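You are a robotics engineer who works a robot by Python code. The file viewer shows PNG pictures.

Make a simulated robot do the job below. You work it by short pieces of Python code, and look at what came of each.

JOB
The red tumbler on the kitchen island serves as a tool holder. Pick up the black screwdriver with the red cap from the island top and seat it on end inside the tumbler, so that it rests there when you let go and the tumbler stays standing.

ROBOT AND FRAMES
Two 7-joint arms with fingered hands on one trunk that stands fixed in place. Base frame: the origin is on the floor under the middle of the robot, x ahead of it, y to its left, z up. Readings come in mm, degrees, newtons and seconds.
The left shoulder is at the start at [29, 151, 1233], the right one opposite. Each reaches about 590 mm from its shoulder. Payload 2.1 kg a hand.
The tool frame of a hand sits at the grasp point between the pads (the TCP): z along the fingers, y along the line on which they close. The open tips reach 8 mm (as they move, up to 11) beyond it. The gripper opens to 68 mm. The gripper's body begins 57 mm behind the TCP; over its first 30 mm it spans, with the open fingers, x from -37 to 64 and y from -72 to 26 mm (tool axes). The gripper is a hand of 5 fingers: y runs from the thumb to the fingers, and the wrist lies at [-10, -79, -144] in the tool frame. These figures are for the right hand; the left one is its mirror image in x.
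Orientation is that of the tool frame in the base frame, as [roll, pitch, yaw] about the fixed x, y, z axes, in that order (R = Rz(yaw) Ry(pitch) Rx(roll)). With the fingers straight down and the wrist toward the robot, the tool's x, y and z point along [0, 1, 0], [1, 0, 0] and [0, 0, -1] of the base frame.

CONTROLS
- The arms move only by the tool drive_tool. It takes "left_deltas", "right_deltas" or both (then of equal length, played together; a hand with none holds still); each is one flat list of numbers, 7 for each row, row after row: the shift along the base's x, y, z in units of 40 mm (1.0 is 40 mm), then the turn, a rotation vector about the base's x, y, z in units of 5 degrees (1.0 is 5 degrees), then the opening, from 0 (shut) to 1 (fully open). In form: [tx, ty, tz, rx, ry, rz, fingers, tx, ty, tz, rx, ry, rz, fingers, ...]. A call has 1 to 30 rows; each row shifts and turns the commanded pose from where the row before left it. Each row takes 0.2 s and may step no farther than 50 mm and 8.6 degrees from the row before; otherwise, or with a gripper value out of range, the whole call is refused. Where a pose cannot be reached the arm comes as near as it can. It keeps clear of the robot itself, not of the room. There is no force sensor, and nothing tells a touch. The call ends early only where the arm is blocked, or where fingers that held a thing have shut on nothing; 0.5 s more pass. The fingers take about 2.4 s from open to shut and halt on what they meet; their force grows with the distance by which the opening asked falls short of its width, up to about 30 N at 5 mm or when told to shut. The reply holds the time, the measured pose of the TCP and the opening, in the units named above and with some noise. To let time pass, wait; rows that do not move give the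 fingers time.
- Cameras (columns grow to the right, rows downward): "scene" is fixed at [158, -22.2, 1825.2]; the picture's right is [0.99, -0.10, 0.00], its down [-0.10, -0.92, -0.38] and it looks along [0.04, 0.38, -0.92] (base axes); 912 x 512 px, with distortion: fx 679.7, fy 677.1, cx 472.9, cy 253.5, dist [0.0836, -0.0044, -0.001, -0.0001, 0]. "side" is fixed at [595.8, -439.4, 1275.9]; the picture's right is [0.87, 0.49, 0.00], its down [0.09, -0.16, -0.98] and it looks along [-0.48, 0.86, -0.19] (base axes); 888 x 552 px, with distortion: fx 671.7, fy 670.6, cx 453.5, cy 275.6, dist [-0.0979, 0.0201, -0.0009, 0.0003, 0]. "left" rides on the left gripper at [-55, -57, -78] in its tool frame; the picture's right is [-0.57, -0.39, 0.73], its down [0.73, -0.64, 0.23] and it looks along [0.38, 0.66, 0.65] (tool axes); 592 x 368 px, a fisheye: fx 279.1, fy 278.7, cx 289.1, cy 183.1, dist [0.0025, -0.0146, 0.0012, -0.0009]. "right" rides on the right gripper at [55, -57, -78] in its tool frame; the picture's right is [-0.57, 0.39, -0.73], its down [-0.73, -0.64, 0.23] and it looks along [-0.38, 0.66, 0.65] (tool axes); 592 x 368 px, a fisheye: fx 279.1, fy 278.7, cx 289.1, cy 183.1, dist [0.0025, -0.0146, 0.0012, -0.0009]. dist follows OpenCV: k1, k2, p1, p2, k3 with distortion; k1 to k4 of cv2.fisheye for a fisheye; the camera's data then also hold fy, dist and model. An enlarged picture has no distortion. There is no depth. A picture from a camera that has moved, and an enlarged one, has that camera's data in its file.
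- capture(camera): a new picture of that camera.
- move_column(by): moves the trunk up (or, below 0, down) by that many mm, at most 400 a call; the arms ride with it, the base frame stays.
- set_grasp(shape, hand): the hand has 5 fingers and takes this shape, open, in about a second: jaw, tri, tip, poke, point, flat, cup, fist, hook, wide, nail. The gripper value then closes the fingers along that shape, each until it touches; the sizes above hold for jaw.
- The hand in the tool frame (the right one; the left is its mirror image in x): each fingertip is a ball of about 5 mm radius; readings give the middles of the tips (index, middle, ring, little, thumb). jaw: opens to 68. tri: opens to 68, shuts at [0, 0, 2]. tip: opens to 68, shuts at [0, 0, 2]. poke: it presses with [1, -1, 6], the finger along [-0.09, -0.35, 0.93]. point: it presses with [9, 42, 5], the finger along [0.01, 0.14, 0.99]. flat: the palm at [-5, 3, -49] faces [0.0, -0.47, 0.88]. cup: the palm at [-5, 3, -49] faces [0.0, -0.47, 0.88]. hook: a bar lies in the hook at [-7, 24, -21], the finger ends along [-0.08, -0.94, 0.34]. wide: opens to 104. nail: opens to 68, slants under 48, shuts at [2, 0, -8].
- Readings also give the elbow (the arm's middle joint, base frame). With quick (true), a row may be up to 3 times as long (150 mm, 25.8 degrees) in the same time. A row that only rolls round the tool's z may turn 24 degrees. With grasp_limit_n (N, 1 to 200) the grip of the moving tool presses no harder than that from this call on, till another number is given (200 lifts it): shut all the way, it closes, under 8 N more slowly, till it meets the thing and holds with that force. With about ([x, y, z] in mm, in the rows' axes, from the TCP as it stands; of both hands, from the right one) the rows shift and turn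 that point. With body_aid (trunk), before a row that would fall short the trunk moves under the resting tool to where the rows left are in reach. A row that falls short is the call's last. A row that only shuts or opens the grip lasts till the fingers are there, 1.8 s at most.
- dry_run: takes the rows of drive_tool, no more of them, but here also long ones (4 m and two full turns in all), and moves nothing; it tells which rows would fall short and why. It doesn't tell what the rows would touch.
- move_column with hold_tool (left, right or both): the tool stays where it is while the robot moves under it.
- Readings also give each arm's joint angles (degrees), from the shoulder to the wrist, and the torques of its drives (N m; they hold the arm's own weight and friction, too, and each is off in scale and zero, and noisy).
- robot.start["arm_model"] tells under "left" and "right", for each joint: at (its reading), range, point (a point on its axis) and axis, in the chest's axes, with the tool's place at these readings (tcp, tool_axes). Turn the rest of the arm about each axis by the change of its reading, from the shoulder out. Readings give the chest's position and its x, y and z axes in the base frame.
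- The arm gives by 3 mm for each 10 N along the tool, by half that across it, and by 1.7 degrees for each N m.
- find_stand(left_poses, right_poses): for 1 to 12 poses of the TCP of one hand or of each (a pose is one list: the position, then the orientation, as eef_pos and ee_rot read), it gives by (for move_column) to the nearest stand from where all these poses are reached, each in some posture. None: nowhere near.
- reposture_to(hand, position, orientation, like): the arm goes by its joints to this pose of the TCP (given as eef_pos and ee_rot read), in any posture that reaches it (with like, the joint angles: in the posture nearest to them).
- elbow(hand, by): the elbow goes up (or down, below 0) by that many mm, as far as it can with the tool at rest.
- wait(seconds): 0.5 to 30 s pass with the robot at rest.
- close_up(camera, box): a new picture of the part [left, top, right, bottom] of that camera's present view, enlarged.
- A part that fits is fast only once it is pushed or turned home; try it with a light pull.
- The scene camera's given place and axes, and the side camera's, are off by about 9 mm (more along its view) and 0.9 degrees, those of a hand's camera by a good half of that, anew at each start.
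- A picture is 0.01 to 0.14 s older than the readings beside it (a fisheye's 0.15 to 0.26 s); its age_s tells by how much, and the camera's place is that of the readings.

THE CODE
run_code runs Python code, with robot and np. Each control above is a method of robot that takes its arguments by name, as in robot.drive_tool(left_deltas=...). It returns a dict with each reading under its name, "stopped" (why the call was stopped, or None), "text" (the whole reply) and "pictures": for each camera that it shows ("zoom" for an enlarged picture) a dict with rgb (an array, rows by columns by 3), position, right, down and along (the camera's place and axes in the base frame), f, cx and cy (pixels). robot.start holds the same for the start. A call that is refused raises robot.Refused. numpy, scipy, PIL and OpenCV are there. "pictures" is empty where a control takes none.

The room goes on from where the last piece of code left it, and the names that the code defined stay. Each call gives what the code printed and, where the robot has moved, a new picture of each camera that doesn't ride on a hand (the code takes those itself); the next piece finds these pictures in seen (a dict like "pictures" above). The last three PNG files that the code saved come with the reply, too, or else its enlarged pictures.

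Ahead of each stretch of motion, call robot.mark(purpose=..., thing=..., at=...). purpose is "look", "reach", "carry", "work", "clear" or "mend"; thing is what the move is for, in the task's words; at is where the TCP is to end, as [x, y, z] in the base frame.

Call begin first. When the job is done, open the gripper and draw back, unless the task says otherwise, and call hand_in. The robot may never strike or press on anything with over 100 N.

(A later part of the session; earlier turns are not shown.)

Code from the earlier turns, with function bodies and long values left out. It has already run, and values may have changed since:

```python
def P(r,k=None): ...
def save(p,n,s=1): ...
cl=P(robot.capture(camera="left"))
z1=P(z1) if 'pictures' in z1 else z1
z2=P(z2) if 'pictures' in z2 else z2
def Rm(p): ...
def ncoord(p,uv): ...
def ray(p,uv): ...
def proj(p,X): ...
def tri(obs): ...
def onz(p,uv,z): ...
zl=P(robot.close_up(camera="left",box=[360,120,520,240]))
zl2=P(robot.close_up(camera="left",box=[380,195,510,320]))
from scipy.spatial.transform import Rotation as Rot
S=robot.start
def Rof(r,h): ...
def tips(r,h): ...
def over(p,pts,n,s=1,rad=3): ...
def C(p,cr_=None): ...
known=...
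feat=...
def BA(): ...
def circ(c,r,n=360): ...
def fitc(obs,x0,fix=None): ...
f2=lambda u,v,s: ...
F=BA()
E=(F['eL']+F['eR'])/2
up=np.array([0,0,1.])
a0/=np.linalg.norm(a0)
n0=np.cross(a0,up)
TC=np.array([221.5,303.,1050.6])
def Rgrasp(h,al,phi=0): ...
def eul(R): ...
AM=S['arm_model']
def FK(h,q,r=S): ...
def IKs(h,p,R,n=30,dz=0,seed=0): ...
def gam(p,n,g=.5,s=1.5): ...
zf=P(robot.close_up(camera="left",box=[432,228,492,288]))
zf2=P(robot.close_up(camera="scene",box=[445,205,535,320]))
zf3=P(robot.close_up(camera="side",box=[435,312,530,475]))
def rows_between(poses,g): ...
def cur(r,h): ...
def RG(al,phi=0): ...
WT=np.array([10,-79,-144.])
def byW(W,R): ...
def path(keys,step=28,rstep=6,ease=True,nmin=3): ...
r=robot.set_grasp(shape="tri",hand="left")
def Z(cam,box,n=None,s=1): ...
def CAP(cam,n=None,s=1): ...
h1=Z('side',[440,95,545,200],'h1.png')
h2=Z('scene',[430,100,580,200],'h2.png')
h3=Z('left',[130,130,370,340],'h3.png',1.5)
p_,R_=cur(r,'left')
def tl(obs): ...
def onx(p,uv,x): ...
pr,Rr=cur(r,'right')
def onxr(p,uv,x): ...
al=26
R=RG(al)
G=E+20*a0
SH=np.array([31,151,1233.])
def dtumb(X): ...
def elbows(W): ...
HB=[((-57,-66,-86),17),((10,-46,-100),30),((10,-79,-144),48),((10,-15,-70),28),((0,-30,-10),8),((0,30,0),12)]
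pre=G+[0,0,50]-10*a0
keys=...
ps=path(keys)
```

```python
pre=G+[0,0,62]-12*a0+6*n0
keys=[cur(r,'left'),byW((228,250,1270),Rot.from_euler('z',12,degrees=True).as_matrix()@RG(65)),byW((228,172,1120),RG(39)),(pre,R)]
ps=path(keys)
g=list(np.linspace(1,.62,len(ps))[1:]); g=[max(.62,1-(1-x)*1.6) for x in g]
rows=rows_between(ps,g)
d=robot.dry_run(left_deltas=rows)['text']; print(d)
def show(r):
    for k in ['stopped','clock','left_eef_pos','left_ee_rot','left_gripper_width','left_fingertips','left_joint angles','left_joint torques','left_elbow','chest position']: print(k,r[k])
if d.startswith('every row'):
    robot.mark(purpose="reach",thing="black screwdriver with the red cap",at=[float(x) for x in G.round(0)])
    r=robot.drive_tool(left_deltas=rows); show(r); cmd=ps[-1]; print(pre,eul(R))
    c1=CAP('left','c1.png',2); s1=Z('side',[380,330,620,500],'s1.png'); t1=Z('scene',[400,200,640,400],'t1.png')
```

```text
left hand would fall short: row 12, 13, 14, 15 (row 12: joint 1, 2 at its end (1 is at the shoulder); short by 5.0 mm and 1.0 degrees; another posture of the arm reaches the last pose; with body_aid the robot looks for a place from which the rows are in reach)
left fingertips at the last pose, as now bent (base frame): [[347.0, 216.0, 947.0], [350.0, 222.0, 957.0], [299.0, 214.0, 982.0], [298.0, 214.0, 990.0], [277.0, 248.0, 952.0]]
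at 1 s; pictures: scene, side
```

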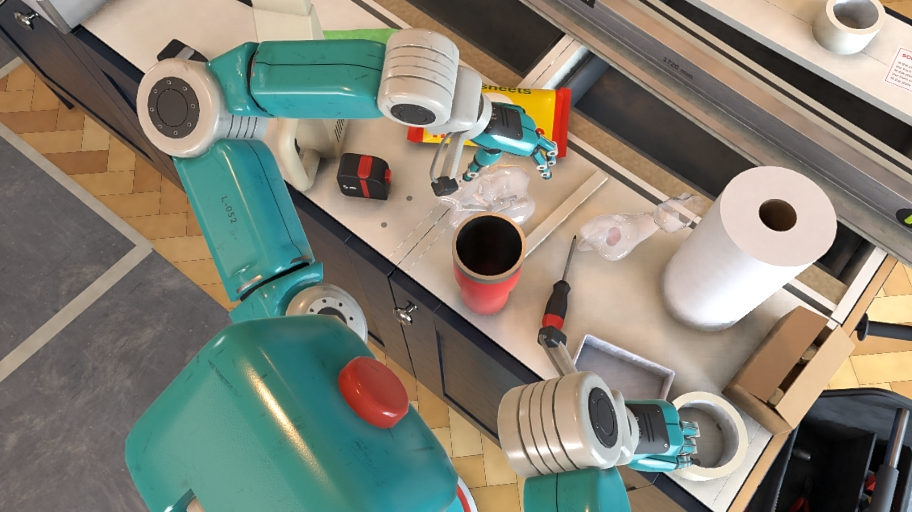

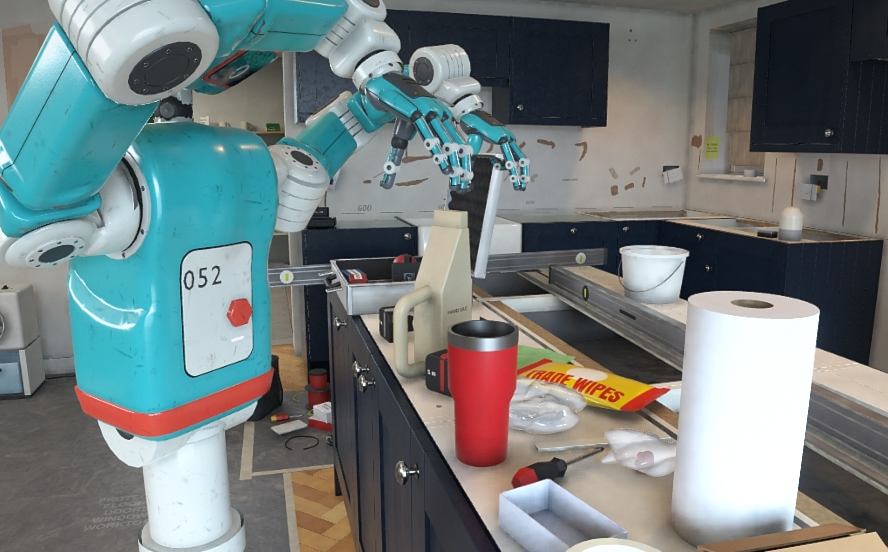

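```python
def track(q,ps,h='left',sub=4):
    q=np.array(q,float); out=[]; p00=FK(h,q)[0]; off=p00-ps[0][0]; rg=np.array(AM[h]['range'])
    for i in range(1,len(ps)):
        for s in np.linspace(0,1,sub+1)[1:]:
            p=ps[i-1][0]*(1-s)+ps[i][0]*s+off
            Rt=Rot.from_rotvec(s*Rot.from_matrix(ps[i][1]@ps[i-1][1].T).as_rotvec()).as_matrix()@ps[i-1][1]
            for it in range(3):
                pp,RR,pts,axs=FK(h,q)
                J=np.r_[np.cross(axs,pp-pts).T,200*axs.T]
                e=np.r_[p-pp,200*Rot.from_matrix(Rt@RR.T).as_rotvec()]
                q=np.clip(q+np.degrees(J.T@np.linalg.solve(J@J.T+25*np.eye(6),e)),rg[:,0],rg[:,1])
        out.append(q.copy())
    return np.array(out)
for dx in (0,12,24,36):
    keys=[cur(r,'left'),byW((228+dx,255,1275+dx/2),Rot.from_euler('z',12,degrees=True).as_matrix()@RG(67)),byW((228+dx*.7,178,1125),RG(41)),(pre,R)]
    ps=path(keys); Q=track(r['left_joint angles'],ps)
    print(dx,len(ps),robot.dry_run(left_deltas=rows_between(ps+[(G,R)],.62))['text'][:110])
    print(Q[::2,:3].round(0).tolist(),Q[-1].round(0),FK('left',Q[-1])[2][3].round(0))
```

```text
0 16 every row is in reach
left fingertips at the last pose, as now bent (base frame): [[346.0, 230.0, 885.0], [349
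[[53.0, 119.0, -24.0], [40.0, 113.0, -18.0], [17.0, 105.0, -4.0], [-11.0, 108.0, 8.0], [-39.0, 119.0, 19.0], [-62.0, 131.0, 25.0], [-66.0, 147.0, 17.0], [-66.0, 147.0, 17.0]] [ -66.  147.   17.  125.    7. -105.   94.] [ 212.  264. 1281.]
12 16 every row is in reach
left fingertips at the last pose, as now bent (base frame): [[346.0, 230.0, 885.0], [349
[[53.0, 119.0, -23.0], [35.0, 111.0, -13.0], [8.0, 110.0, 3.0], [-13.0, 114.0, 10.0], [-39.0, 122.0, 19.0], [-63.0, 134.0, 24.0], [-66.0, 147.0, 18.0], [-66.0, 147.0, 17.0]] [ -66.  147.   17.  125.    7. -105.   94.] [ 212.  264. 1281.]
24 16 every row is in reach
left fingertips at the last pose, as now bent (base frame): [[346.0, 230.0, 885.0], [349
[[52.0, 119.0, -22.0], [29.0, 111.0, -7.0], [1.0, 115.0, 7.0], [-16.0, 119.0, 11.0], [-40.0, 125.0, 19.0], [-63.0, 135.0, 24.0], [-66.0, 147.0, 18.0], [-66.0, 147.0, 17.0]] [ -66.  147.   17.  125.    7. -105.   94.] [ 212.  264. 1281.]
36 17 every row is in reach
left fingertips at the last pose, as now bent (base frame): [[346.0, 230.0, 885.0], [349
[[52.0, 118.0, -22.0], [26.0, 112.0, -4.0], [-1.0, 118.0, 9.0], [-15.0, 122.0, 12.0], [-34.0, 126.0, 18.0], [-56.0, 133.0, 23.0], [-66.0, 147.0, 20.0], [-66.0, 147.0, 18.0]] [ -66.  147.   17.  125.    7. -105.   94.] [ 212.  264. 1281.]
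at 1 s; pictures: scene, side
```

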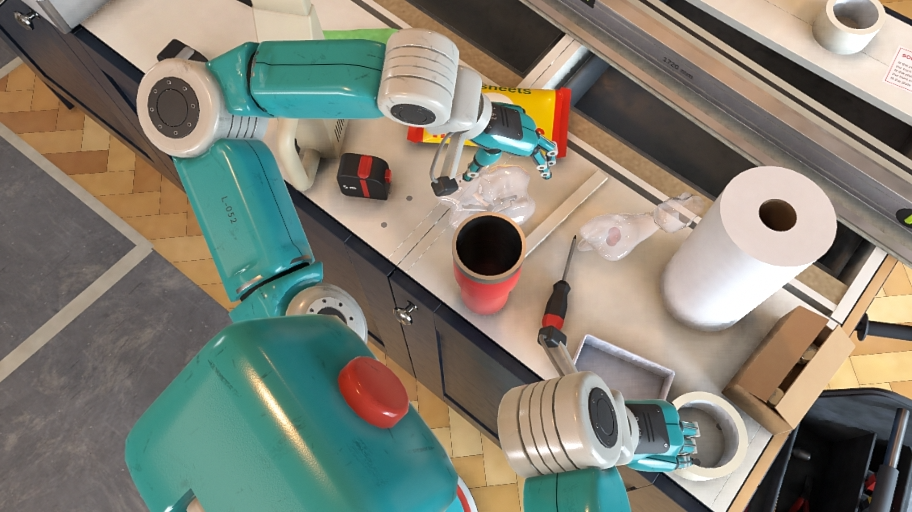

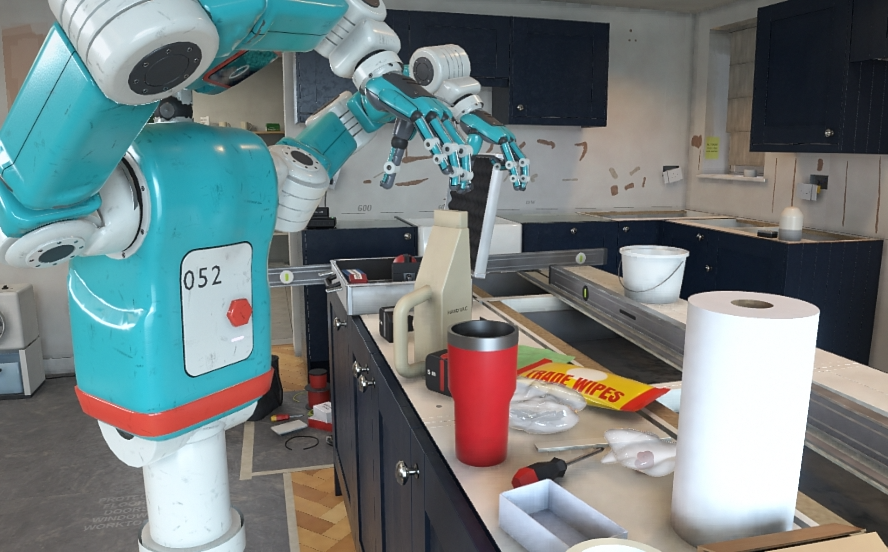

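```python
rs=np.random.RandomState(1)
def mk(dx,nz=0):
    keys=[cur(r,'left'),byW(np.array((228+dx,255,1275+dx/2))+nz*rs.randn(3),Rot.from_euler('z',12,degrees=True).as_matrix()@RG(67)),byW(np.array((228+dx*.7,176,1125))+nz*rs.randn(3),RG(41)),(pre,R)]
    return path(keys)
okk={}
for dx in (12,24):
    okk[dx]=[robot.dry_run(left_deltas=rows_between(mk(dx,4),.62))['text'].startswith('every') for i in range(6)]
print(okk)
good=[dx for dx in okk if all(okk[dx])]
if good:
    ps=mk(good[0] if len(good)==1 else 18)
    g=list(np.linspace(1,.62,len(ps))[1:]); g=[max(.62,1-(1-x)*1.6) for x in g]
    rows=rows_between(ps,g)
    d=robot.dry_run(left_deltas=rows)['text']; print(d)
    if d.startswith('every row'):
        robot.mark(purpose="reach",thing="black screwdriver with the red cap",at=[float(x) for x in G.round(0)])
        r=robot.drive_tool(left_deltas=rows); show(r); cmd=ps[-1]; print(pre,eul(R))
        c1=CAP('left','c1.png',2); s1=Z('side',[380,330,620,500],'s1.png'); t1=Z('scene',[400,200,640,400],'t1.png')
```

```text
{12: [True, True, True, True, True, True], 24: [True, True, True, True, True, True]}
left hand would fall short: row 12, 13, 14, 15 (row 12: joint 1, 2 at its end (1 is at the shoulder); short by 6.0 mm and 1.0 degrees; another posture of the arm reaches the last pose; with body_aid the robot looks for a place from which the rows are in reach)
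left fingertips at the last pose, as now bent (base frame): [[347.0, 216.0, 947.0], [350.0, 222.0, 957.0], [299.0, 214.0, 983.0], [298.0, 214.0, 990.0], [277.0, 248.0, 952.0]]
at 1 s; pictures: scene, side
```

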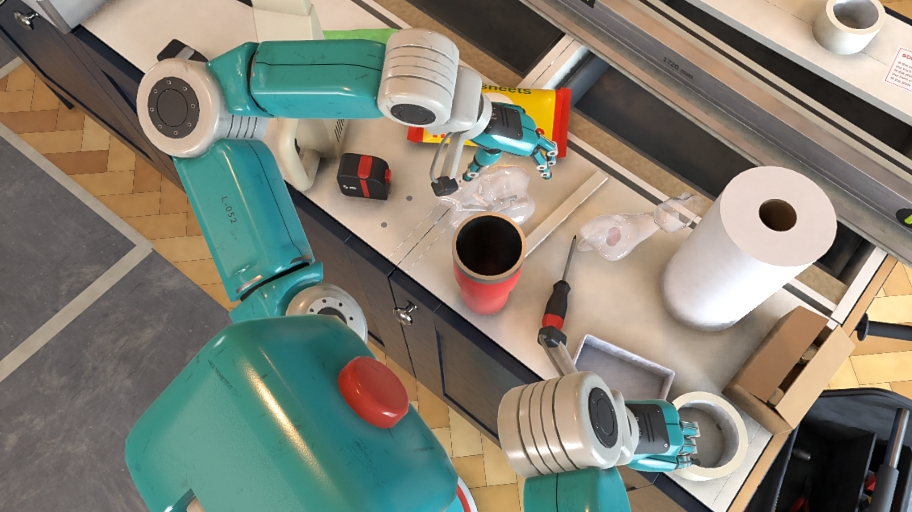

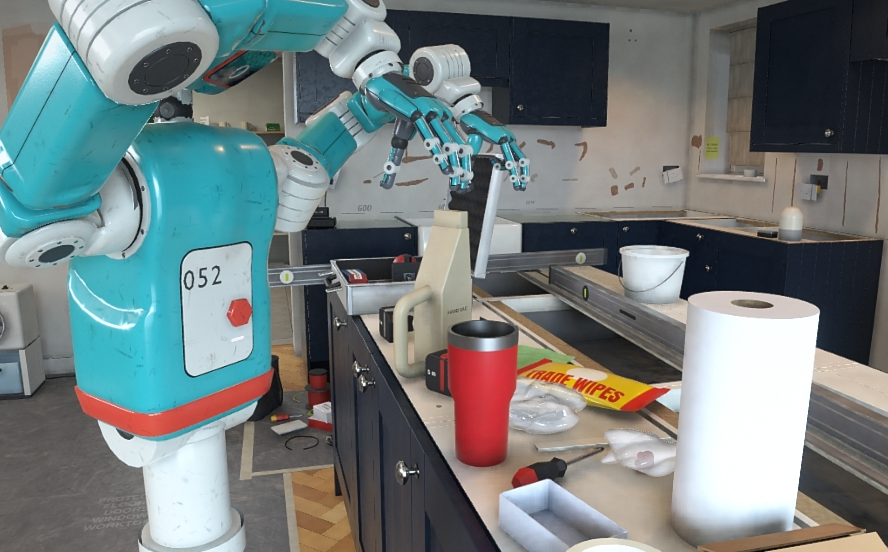

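```python
ps=mk(12)
rows=rows_between(ps,.62)
d=robot.dry_run(left_deltas=rows)['text']; print(d)
if d.startswith('every row'):
    robot.mark(purpose="reach",thing="black screwdriver with the red cap",at=[float(x) for x in G.round(0)])
    r=robot.drive_tool(left_deltas=rows); show(r); cmd=ps[-1]; print(pre,eul(R)); print(r['text'][:300])
    c1=CAP('left','c1.png',2); s1=Z('side',[380,330,620,500],'s1.png'); t1=Z('scene',[400,200,640,400],'t1.png')
```

```text
every row is in reach
left fingertips at the last pose, as now bent (base frame): [[347.0, 217.0, 947.0], [350.0, 222.0, 957.0], [299.0, 214.0, 983.0], [298.0, 214.0, 990.0], [277.0, 248.0, 952.0]]
stopped None
clock 5.2
left_eef_pos [314.8, 234.4, 951.5]
left_ee_rot [179.5, -63.9, 67.5]
left_gripper_width 43.2
left_fingertips [[-4.2, 26.8, 3.5], [6.6, 24.9, 3.1], [16.3, -5.4, -37.6], [24.1, -5.5, -39.7], [0.3, -26.6, 2.2]]
left_joint angles [13.0, 50.0, -56.9, 117.2, -35.6, -81.1, 24.5]
left_joint torques [2.84, 2.37, 1.61, 1.09, -0.24, -0.03, -0.02]
left_elbow [71.4, 306.9, 1082.3]
chest position [13.0, 1.3, 1233.9]
[314.38425599 232.40967272 951.5       ] [180.0, -64.0, 67.0]
clock: 5.2
left_eef_pos: [314.8, 234.4, 951.5]
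left_ee_rot: [179.5, -63.9, 67.5]
left_gripper_width: 43.2
left_shape: tri
left_fingertips: [[-4.2, 26.8, 3.5], [6.6, 24.9, 3.1], [16.3, -5.4, -37.6], [24.1, -5.5, -39.7], [0.3, -26.6, 2.2]]
left_joint angles: [13.0, 50.0, -56.9, 117.2, -35.6, -81.1, 24
at 5 s; pictures: scene, side, c1.png, s1.png, t1.png
```

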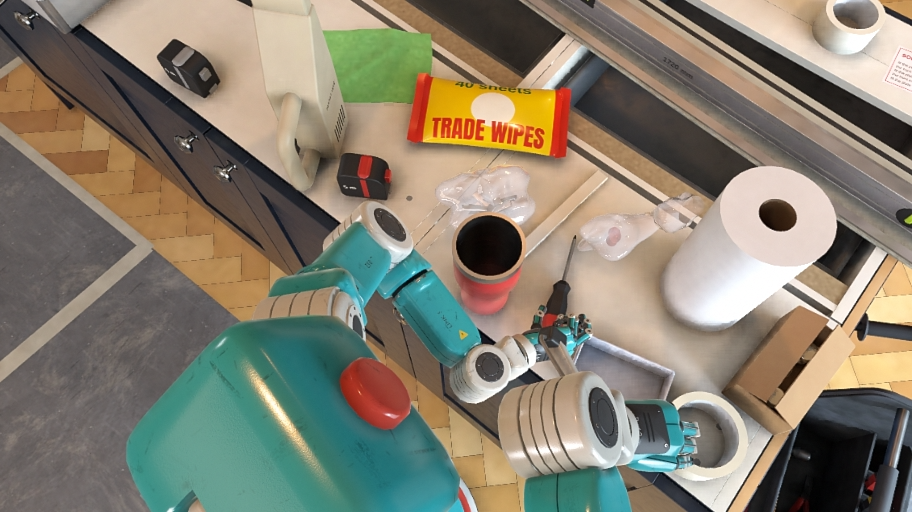

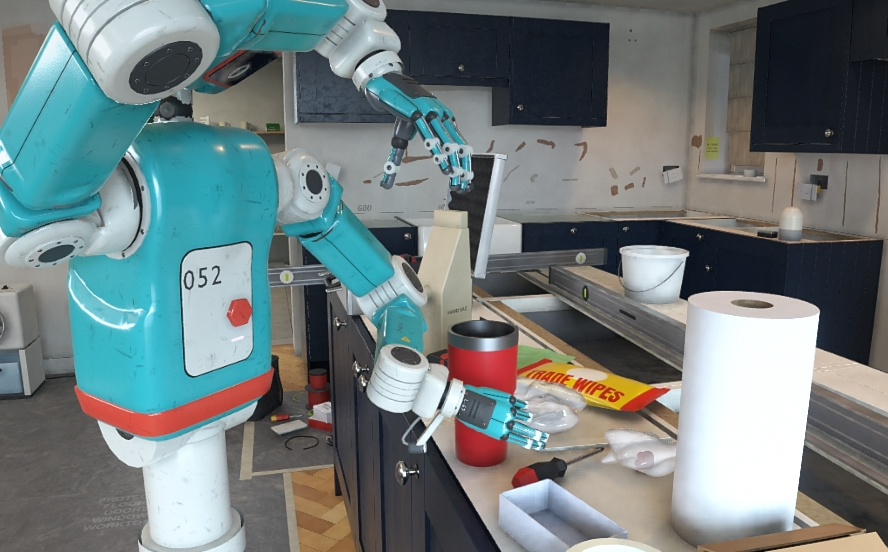

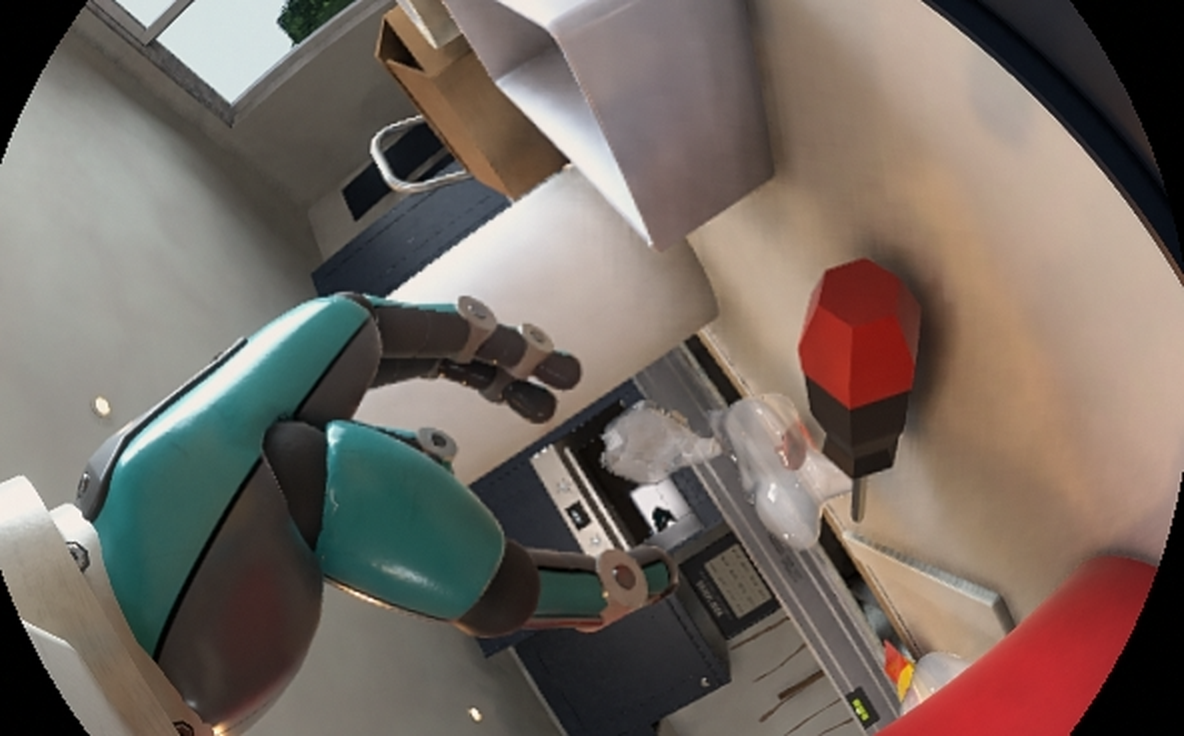

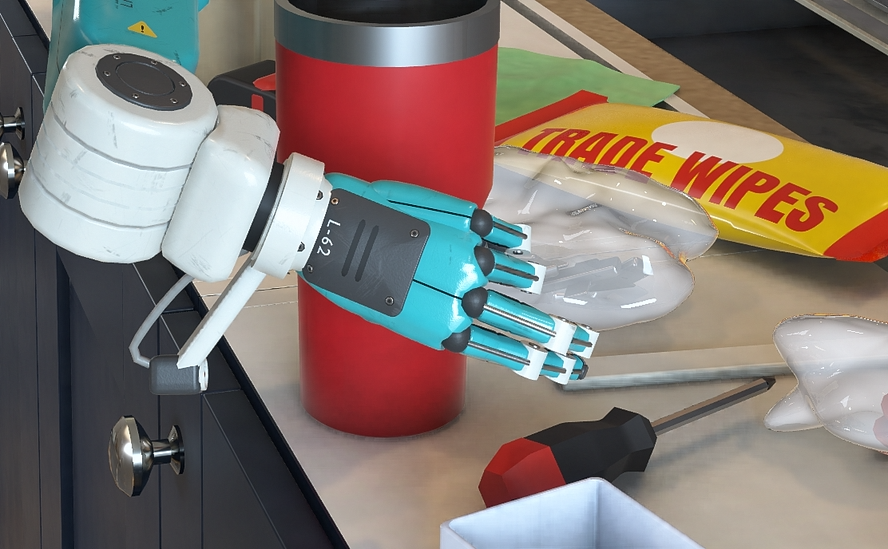

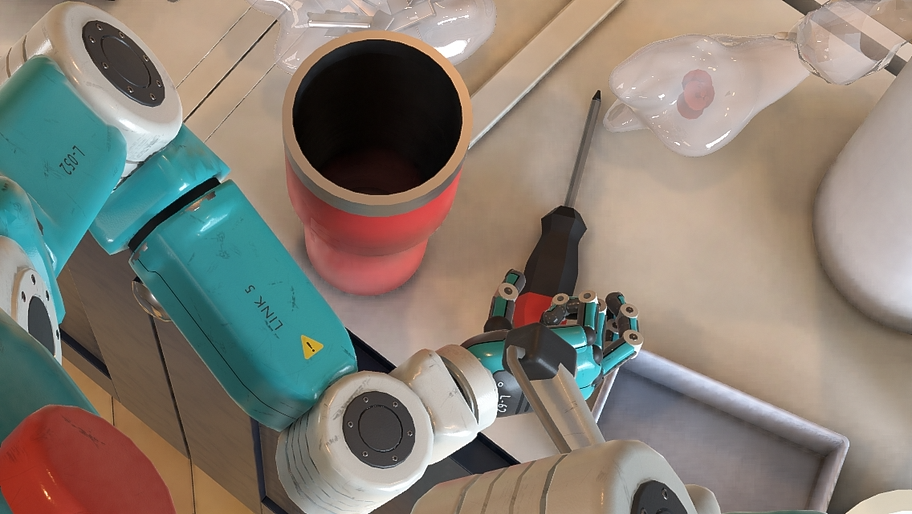

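```python
c2=Z('left',[385,115,475,270])
names=['tip','eL','eR','wL','wR','rbL','rbR','rbTL','rbTR','gL','gR']
over(C(c2),[F[n] for n in names],'c2.png',1.5)
print(dict(zip(names,(proj(C(c2),[F[n] for n in names])*1.5).round(0).tolist())))
Tl=tips(r,'left')
over(C(c1),list(Tl)+[F['A'],F['B'],F['strip'],[F['A'][0],F['A'][1],874]],'c1o.png',2)
s2=Z('side',[480,400,600,490]); over(C(s2),list(Tl)+[F[n] for n in names],'s2.png')
```

```text
{'tip': [374.0, 795.0], 'eL': [455.0, 254.0], 'eR': [251.0, 146.0], 'wL': [525.0, 387.0], 'wR': [209.0, 209.0], 'rbL': [507.0, 455.0], 'rbR': [227.0, 272.0], 'rbTL': [314.0, 502.0], 'rbTR': [179.0, 403.0], 'gL': [466.0, 661.0], 'gR': [272.0, 514.0]}
at 5 s; pictures: c2.png, c1o.png, s2.png
```

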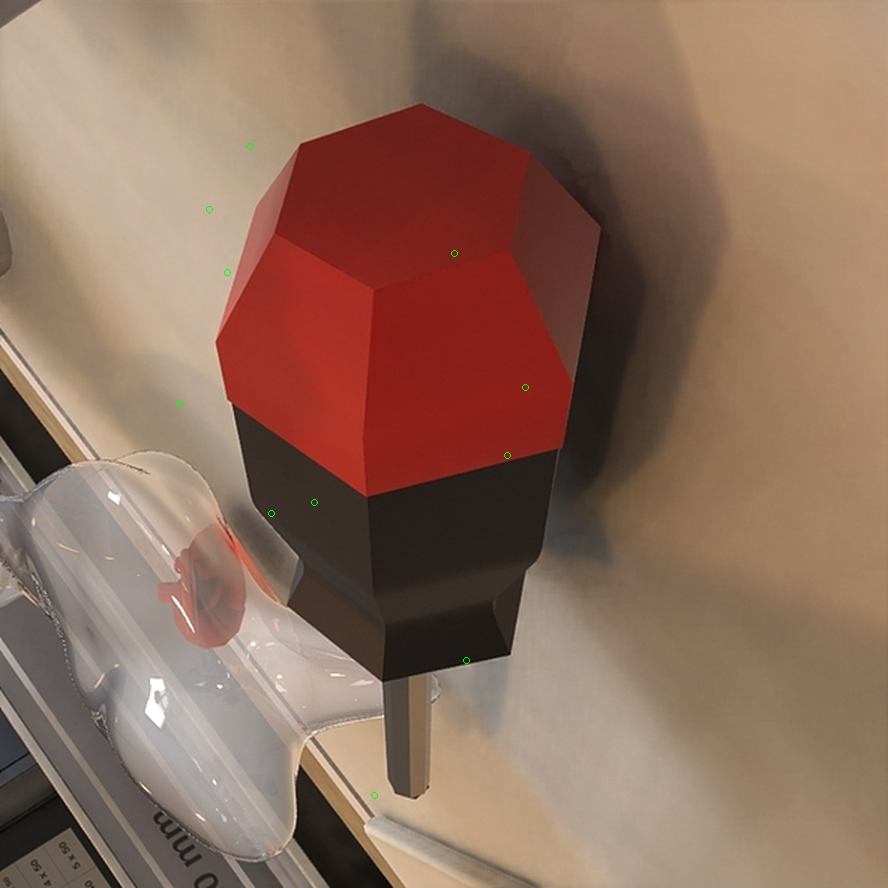

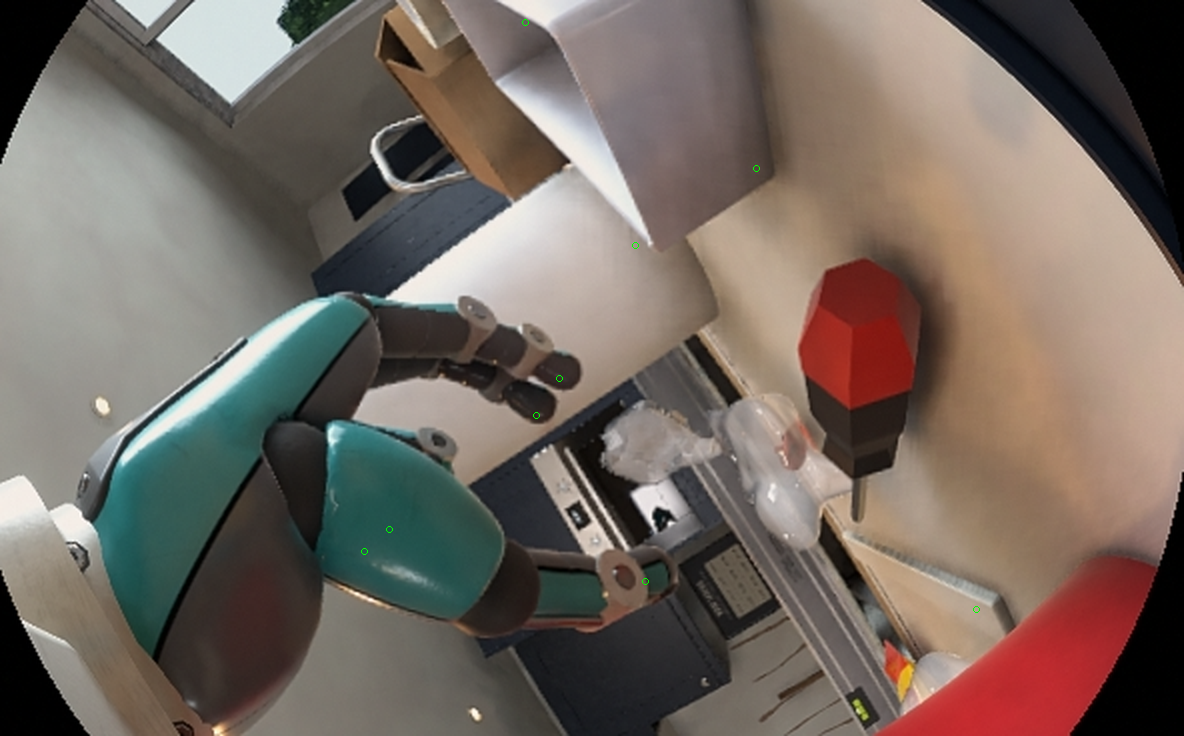

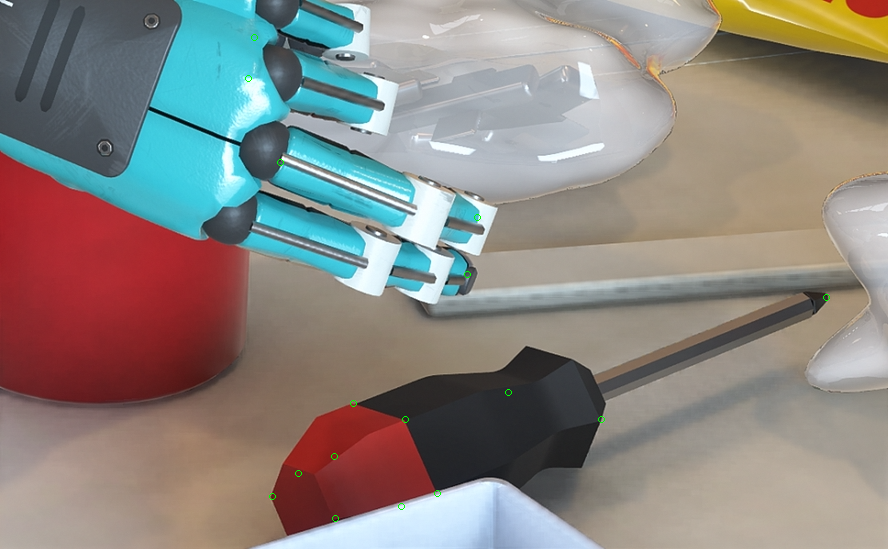

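```python
for n,uv in {'eL':(510,251),'eR':(300,144),'wL':(574,382),'rbL':(562,448),'rbTL':(367,496),'rbTR':(228,400),'gL':(511,655)}.items():
    feat[n].append((c2,f2(*uv,1.5),3))
feat['A'].append((c1,f2(655,246,2),1.5)); feat['B'].append((c1,f2(553,27,2),2)); feat['strip'].append((c1,f2(992,604,2),1.5))
known+=[(c1,f2(562,371,2),Tl[0],2.5),(c1,f2(538,405,2),Tl[1],2.5),(c1,f2(648,572,2),Tl[4],3),(s2,(455,272),Tl[0],6)]
Fold=F; F=BA()
E=(F['eL']+F['eR'])/2; ax=F['tip']-E; L=np.linalg.norm(ax); ax/=L
for a in ['rb','g','e','w']:
    print(a,((F[a+'L']+F[a+'R'])/2).round(1),np.linalg.norm(F[a+'L']-F[a+'R']).round(1))
print(L,ax)
rimobs=[(z1,[(167,150),(266,58),(367,150),(266,243)]),(z2,[(187,65),(346,66),(266,44),(266,86)]),(zl2,[(57,228),(190,103),(390,280),(250,411)])]
print(fitc(rimobs,[220,290,1050,43]))
print('floor',fitc([(zf,[f2(*u,1.5) for u in [(470,204),(530,209),(330,249),(265,385),(420,603),(580,640)]]),(zf2,[f2(*u,1.5) for u in [(645,453),(612,456),(690,461),(710,469)]])],[220,300,885,30]))
print('base',fitc([(zf3,[f2(*u,1.5) for u in [(665,780),(540,742),(590,770),(740,769),(783,742)]]),(zf2,[f2(*u,1.5) for u in [(650,737),(540,695),(750,700)]]),(c1,[f2(1110,557,2),f2(1150,565,2)])],[220,300,875,35]))
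o,d=ray(C(c1),f2(774,176,2)); t=np.linalg.norm(F['A'][:2]-o[:2])/np.linalg.norm(d[:2]); print('table',o+t*d)
```

```text
scene [-4.37  3.73  0.24  0.3   0.87 -0.04]
side [-1.51 -0.14 -9.27  0.05 -0.23 -0.09]
left [ 2.69 -0.33 -6.15 -0.44 -0.34  0.16]
right [ 0.89 -0.03 -2.3  -0.   -0.28 -0.12]
tip [368.2 378.8 883.6] [1.1 1.1 1.1]
A [351.8 215.4 909.7] [1.1 0.9 0.9]
B [317.6 159.2 910.2] [1.2 1.  0.9]
C [459.4 151.7 909. ] [1.2 1.2 1.3]
strip [284.7 352.3 874.9] [1.3 1.8 1.4]
hole [ 543.   277.1 1124.8] [1.2 1.3 1.2]
neck [337.7 306.7 885.8] [1.5 1.7 1.7]
rbTL [305.8 255.4 896.7] [1.  0.8 0.7]
rbTR [319.6 249.5 899.2] [1.  0.8 0.7]
rbL [300.9 257.6 882.5] [1.  0.9 0.8]
rbR [328.4 246.2 886.6] [1.1 1.  1.7]
gL [321.8 303.  882.2] [1.  0.9 0.8]
gR [346.1 292.5 886.8] [1.1 1.1 1.9]
eL [297.4 234.3 883.7] [1.  0.9 0.8]
eR [314.1 227.2 886.8] [1.  0.9 0.8]
wL [296.8 248.1 882.6] [1.  0.9 0.9]
wR [324.5 236.5 887.3] [1.2 1.1 2.5]
[-0.7 -0.5 -0.4  0.8  0.3 -0.6  0.3 -0.3  0.3  0.3 -0.8  0.2  0.4 -0.1
  0.5  0.3  1.3 -1.6  0.8 -0.9  0.1  0.4  0.4  1.   0.2  0.4  1.  -0.5
  0.4 -0.3 -0.9 -0.  -0.5  0.6  1.4  0.   0.2  0.4  0.4 -0.  -0.9 -0.5
  0.3  0.1  0.2 -0.2 -0.1 -0.1 -0.2 -0.2 -0.5 -0.2 -0.2  0.8  1.1 -2.7
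 -0.1 -0.5  0.1  0.   0.3 -0.3 -1.1 -0.6  0.1  0.   0.4  0.3 -0.7  1.4
 -0.9 -0.2 -0.1 -0.2 -0.1  0.3 -0.4 -0.2  0.1  0.1  0.1 -0.7 -2.3  0.4
 -0.8 -0.4  0.3 -0.4 -0.3 -0.1 -0.6 -0.   0.1 -0.2 -0.3  0.4 -0.2  0.1
  0.2  0.2  0.3  0.2 -0.6  0.4  0.8 -0.1 -0.3 -0.3  0.2  0.3 -0.1  0.2
  0.2 -0.4 -0.   0.1 -0.1  0.  -0.   0.7 -0.1 -0.3 -0.2  0.2 -0.1 -0.3
 -0.   0.4 -0.3 -0.3  0.1 -0.   0.1 -0.2 -0.   0.1  0.1 -0.4 -0.2  0.2
  0.5 -0.3  0.2 -0.1  0.1 -0.3 -0.  -0.2  0.1  0.1  0.1 -0.3  0.2  0.2
  0.2 -0.2  0.2  0.4  0.   0.   0.  -0. ]
rb [314.6 251.9 884.6] 30.0
g [333.9 297.7 884.5] 26.9
e [305.8 230.8 885.3] 18.4
w [310.6 242.3 884.9] 30.3
160.71878739350473 [ 0.3886324   0.92133675 -0.01017083]
(array([ 220.9,  305.7, 1048.8,   46.3]), array([-1.6, -0.1,  0.4,  0.4,  0.4,  0. ,  0.3, -0. , -0.2, -0.4, -0. ,
        0.7]))
floor (array([220.1, 304.7, 875.1,  30.9]), array([ 0.2,  0.1, -0. , -0.4,  0.9, -0.6, -0. ,  0.2, -0.3, -0. ]))
base (array([220.7, 304.7, 871.8,  34.4]), array([-0.9,  0.1, -0.4, -0.7,  0.2,  0.1, -0.1, -0.5,  0.6,  1.5]))
table [351.25954448 217.00252873 871.72291031]
at 5 s; pictures: none, as the robot has not moved
```

```python
Rc_t=Rof(S,'left').T@Rm(cl)
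def tcp_cam(p):
    U,_,Vt=np.linalg.svd(Rm(p)@Rc_t.T); Rt=U@Vt
    return np.array(p['position'])-Rt@np.array([-55,-57,-78.]),Rt
for p in (cl,h3,c1,c2): t=tcp_cam(p); print(t[0].round(1),eul(t[1]))
a0=np.array([ax[0],ax[1],0]);a0/=np.linalg.norm(a0); n0=np.cross(a0,up)
for k in ('A','B'): print(k,((F[k]-E)@np.c_[a0,n0,up]).round(1))
p_,R_=cur(r,'left')
t2=Z('scene',[520,295,610,365],'t2.png')
print('mid PIP top cap',tl([(s2,(430,182)),(t1,(633,338))]),'mid DIP',tl([(s2,(478,196)),(t1,(629,310))]))
print('little PIP',tl([(s1,(520,224)),(t1,(588,297))]))
print('cam body',tl([(s1,(175,374)),(dict(cam='left',**{k:c1[k] for k in ('position','right','down','along')},f=100,cx=0,cy=0),(0,0))]))
R=RG(26); G=E+20*ax+[0,0,1.2]; print(G)
for c in [(-55,-57,-78),(-60,-66,-87)]:
    X=G+R@np.array(c); print(X.round(0),(X[0]+X[1]-431)/2**.5)
for uv in [(524,0),(541,300),(560,590)]: print('door edge',onz(C(zl),uv,868))
```

```text
[ 232.1  302.6 1235.8] [180.0, 0.0, 90.0]
[ 231.7  302.4 1235.5] [-179.9, 0.1, 90.0]
[314.9 234.6 951.5] [179.4, -63.9, 67.5]
[314.9 234.6 951.5] [179.4, -63.9, 67.5]
A [ 3.8 48.4 24.4]
B [-61.4  38.7  24.9]
mid PIP top cap (array([ 11. ,  37.4, -26.2]), [0.1, 0.1]) mid DIP (array([10.6, 33.2, -6.9]), [0.3, 0.3])
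little PIP (array([ 36.1,   9.1, -32. ]), [0.2, 0.2])
cam body (array([-62. , -72.1, -89.2]), [2.6, 2.6])
[313.52829461 249.17821336 886.26878081]
[224. 185. 871.] -15.617234911979542
[212. 179. 870.] -28.53118227303645
door edge [361.6  63.7 868. ]
door edge [253.  176.1 868. ]
door edge [163.4 267.9 868. ]
at 5 s; pictures: t2.png
```

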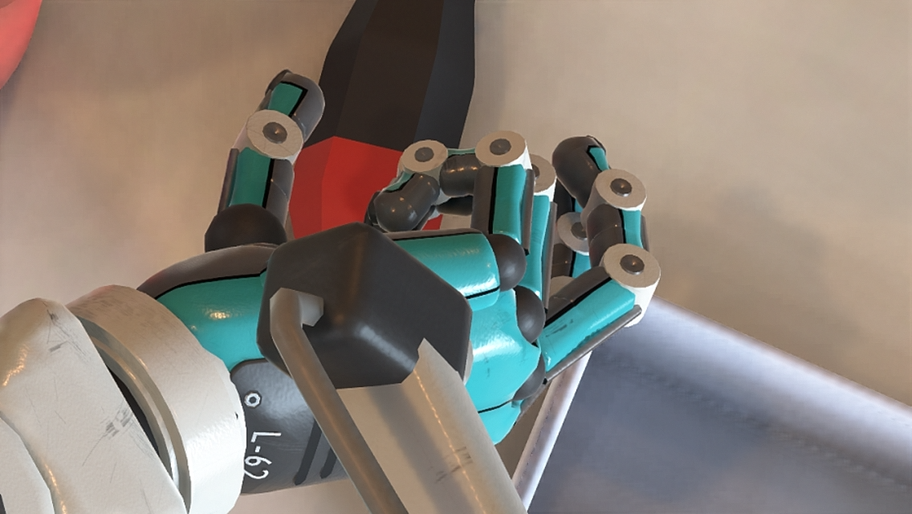

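```python
p_,R_=tcp_cam(c2)
Gt=G-1.2*n0+[0,0,.3]
ps=[(p_,R_)]+[(Gt+np.array([0,0,h])+(p_-Gt)*[k,k,0],R_) for h,k in [(57,.7),(44,.3),(30,.08),(17,0),(7,0),(2,0),(0,0)]]
rows=rows_between(ps,.62)
d=robot.dry_run(left_deltas=rows)['text']; print(d)
if d.startswith('every row'):
    robot.mark(purpose="reach",thing="black screwdriver with the red cap",at=[float(x) for x in Gt.round(0)])
    r=robot.drive_tool(left_deltas=rows); show(r); print(Gt)
    c3=Z('left',[220,130,400,330]); over(C(c3),[F[n] for n in names],'c3.png',1.5); print(tcp_cam(c3)[0])
    s3=Z('side',[460,420,620,530],'s3.png'); t3=Z('scene',[510,275,610,365],'t3.png')
```

```text
every row is in reach
left fingertips at the last pose, as now bent (base frame): [[334.0, 237.0, 882.0], [335.0, 242.0, 892.0], [295.0, 225.0, 920.0], [295.0, 226.0, 927.0], [285.0, 259.0, 887.0]]
stopped None
clock 6.9
left_eef_pos [310.2, 249.1, 888.0]
left_ee_rot [179.5, -63.9, 67.5]
left_gripper_width 43.2
left_fingertips [[-4.2, 26.8, 3.5], [6.6, 24.9, 3.1], [16.3, -5.4, -37.6], [24.1, -5.5, -39.7], [0.3, -26.6, 2.2]]
left_joint angles [9.9, 44.8, -59.1, 98.2, -44.4, -71.1, 37.2]
left_joint torques [1.99, 2.26, 1.2, 1.25, -0.24, -0.09, 0.02]
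left_elbow [63.6, 287.6, 1066.2]
chest position [13.0, 1.2, 1233.9]
[312.42263332 249.64459636 886.56878081]
[308.69204561 249.13975394 888.00776301]
at 7 s; pictures: scene, side, c3.png, s3.png, t3.png
```

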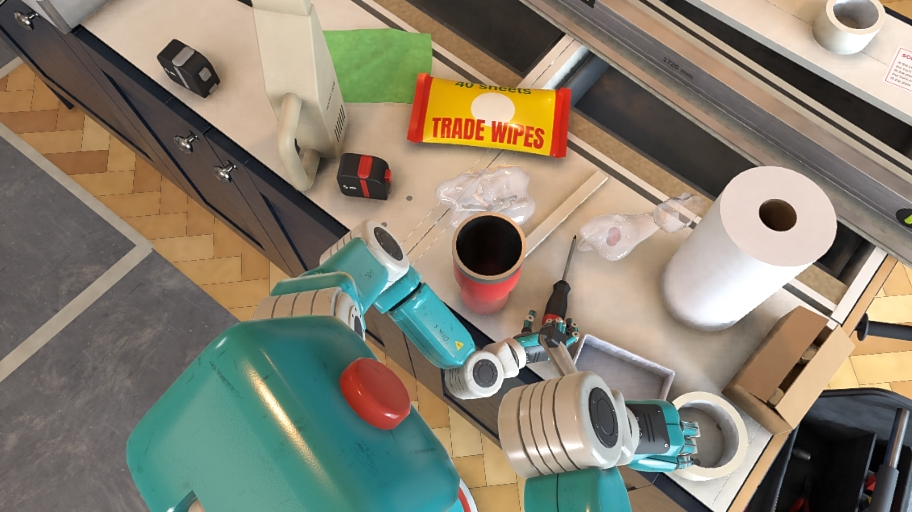

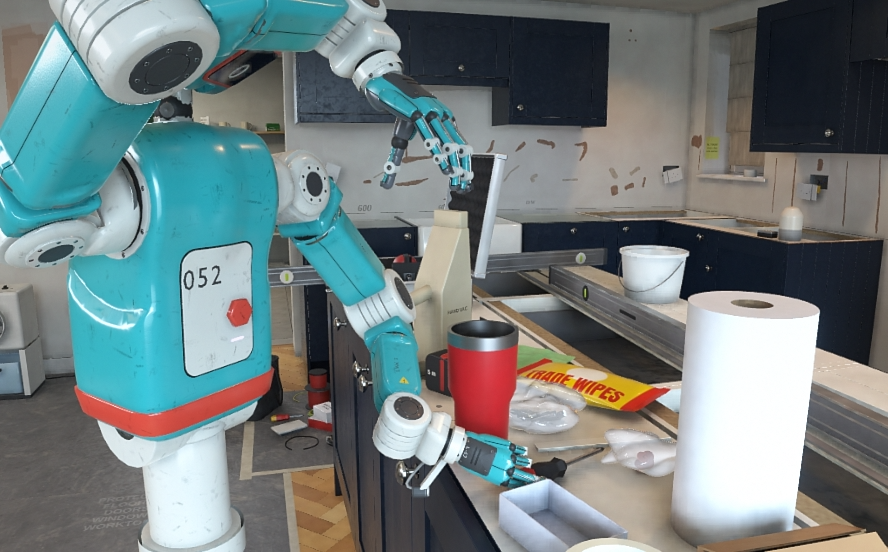

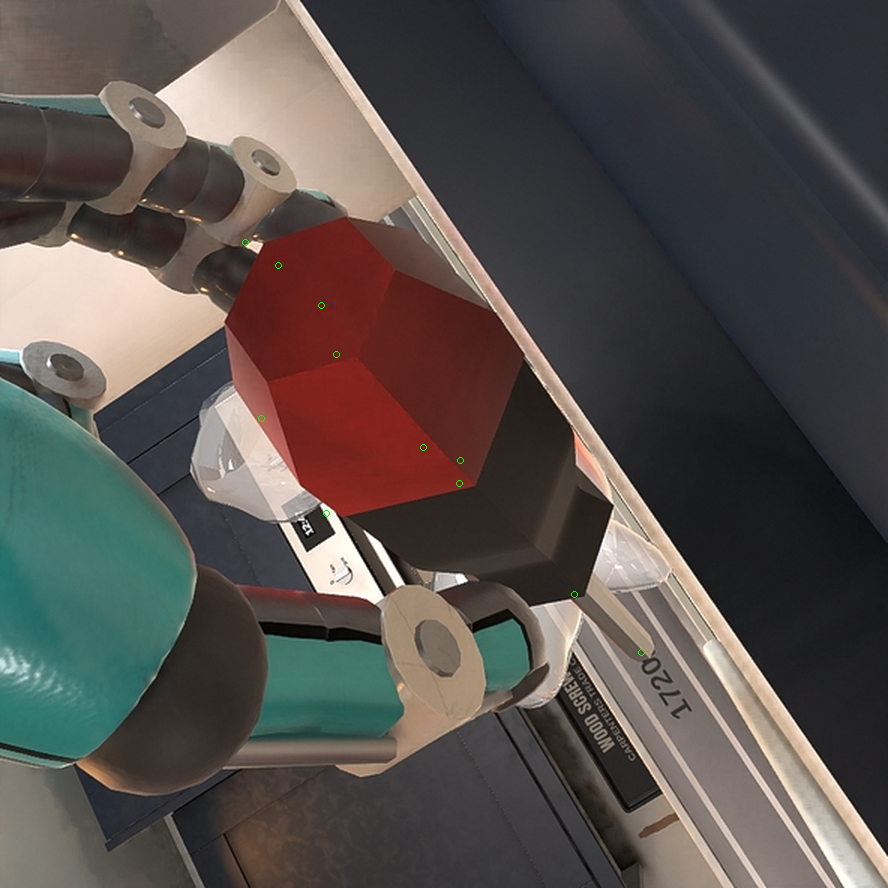

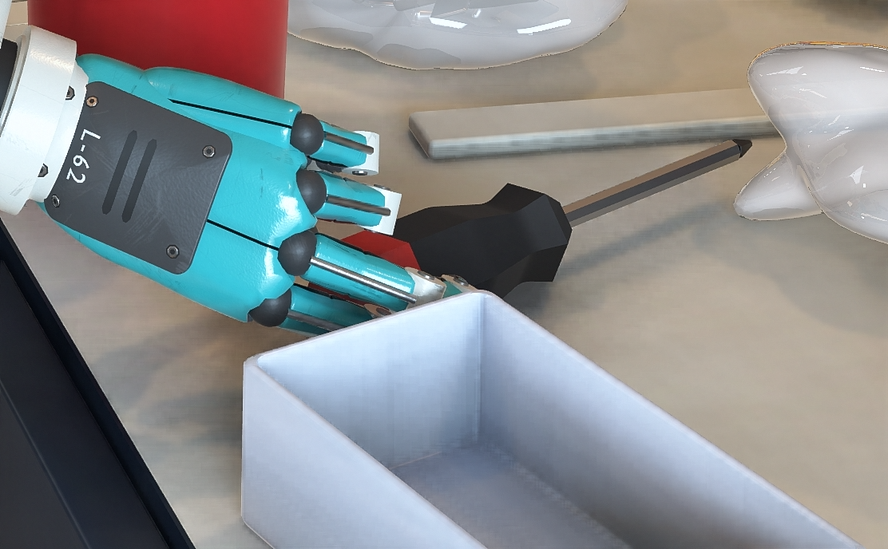

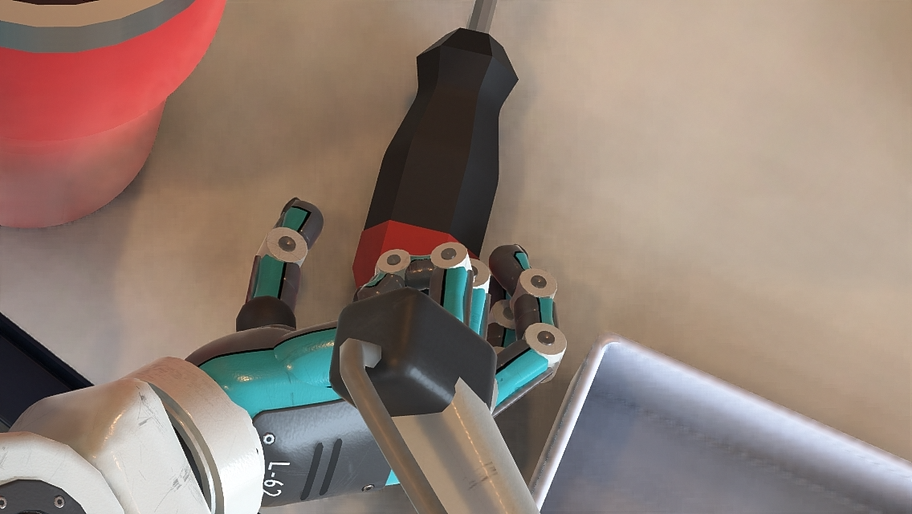

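```python
dv=3.6*n0+np.array([0,0,-2.5])
robot.mark(purpose="reach",thing="black screwdriver with the red cap",at=[float(x) for x in G.round(0)])
rows=list(dv/40)+[0,0,0,.55]+[0,0,0,0,0,0,0]
r=robot.drive_tool(left_deltas=[float(x) for x in rows],grasp_limit_n=22); show(r); print(r['text'][-300:])
c4=Z('left',[220,130,400,330]); over(C(c4),[F[n] for n in names],'c4.png',1.5); print(tcp_cam(c4)[0])
s4=Z('side',[460,420,620,530],'s4.png'); t4=Z('scene',[510,228,610,365],'t4.png')
```

```text
stopped None
clock 8.8
left_eef_pos [311.7, 245.8, 885.2]
left_ee_rot [179.7, -63.8, 67.4]
left_gripper_width 21.0
left_fingertips [[-6.3, 14.5, 1.6], [5.6, 16.3, 2.5], [15.7, -4.8, -39.9], [23.4, -4.6, -44.2], [-0.2, -17.7, 1.7]]
left_joint angles [10.6, 43.6, -59.1, 96.5, -44.5, -70.4, 37.2]
left_joint torques [2.47, 2.2, 1.22, 1.34, -0.31, -0.07, 0.01]
left_elbow [66.1, 286.2, 1065.9]
chest position [12.9, 1.3, 1233.9]
 1.94, -1.15, -0.18, -0.02, 0.02]
right_elbow: [204.8, -171.6, 1358.9]
left joints allow a turn about the tool's z of: [170.0, -100.0]
trunk travel left (down, up): [-473.0, 431.0]
chest position: [12.9, 1.3, 1233.9]
chest axes: [[0.9991, 0.0, -0.0428], [0.0, 1.0, -0.0013], [0.0428, 0.0013, 0.9991]]
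[312.6865517  247.53301406 885.36767897]
at 9 s; pictures: scene, side, c4.png, s4.png, t4.png
```

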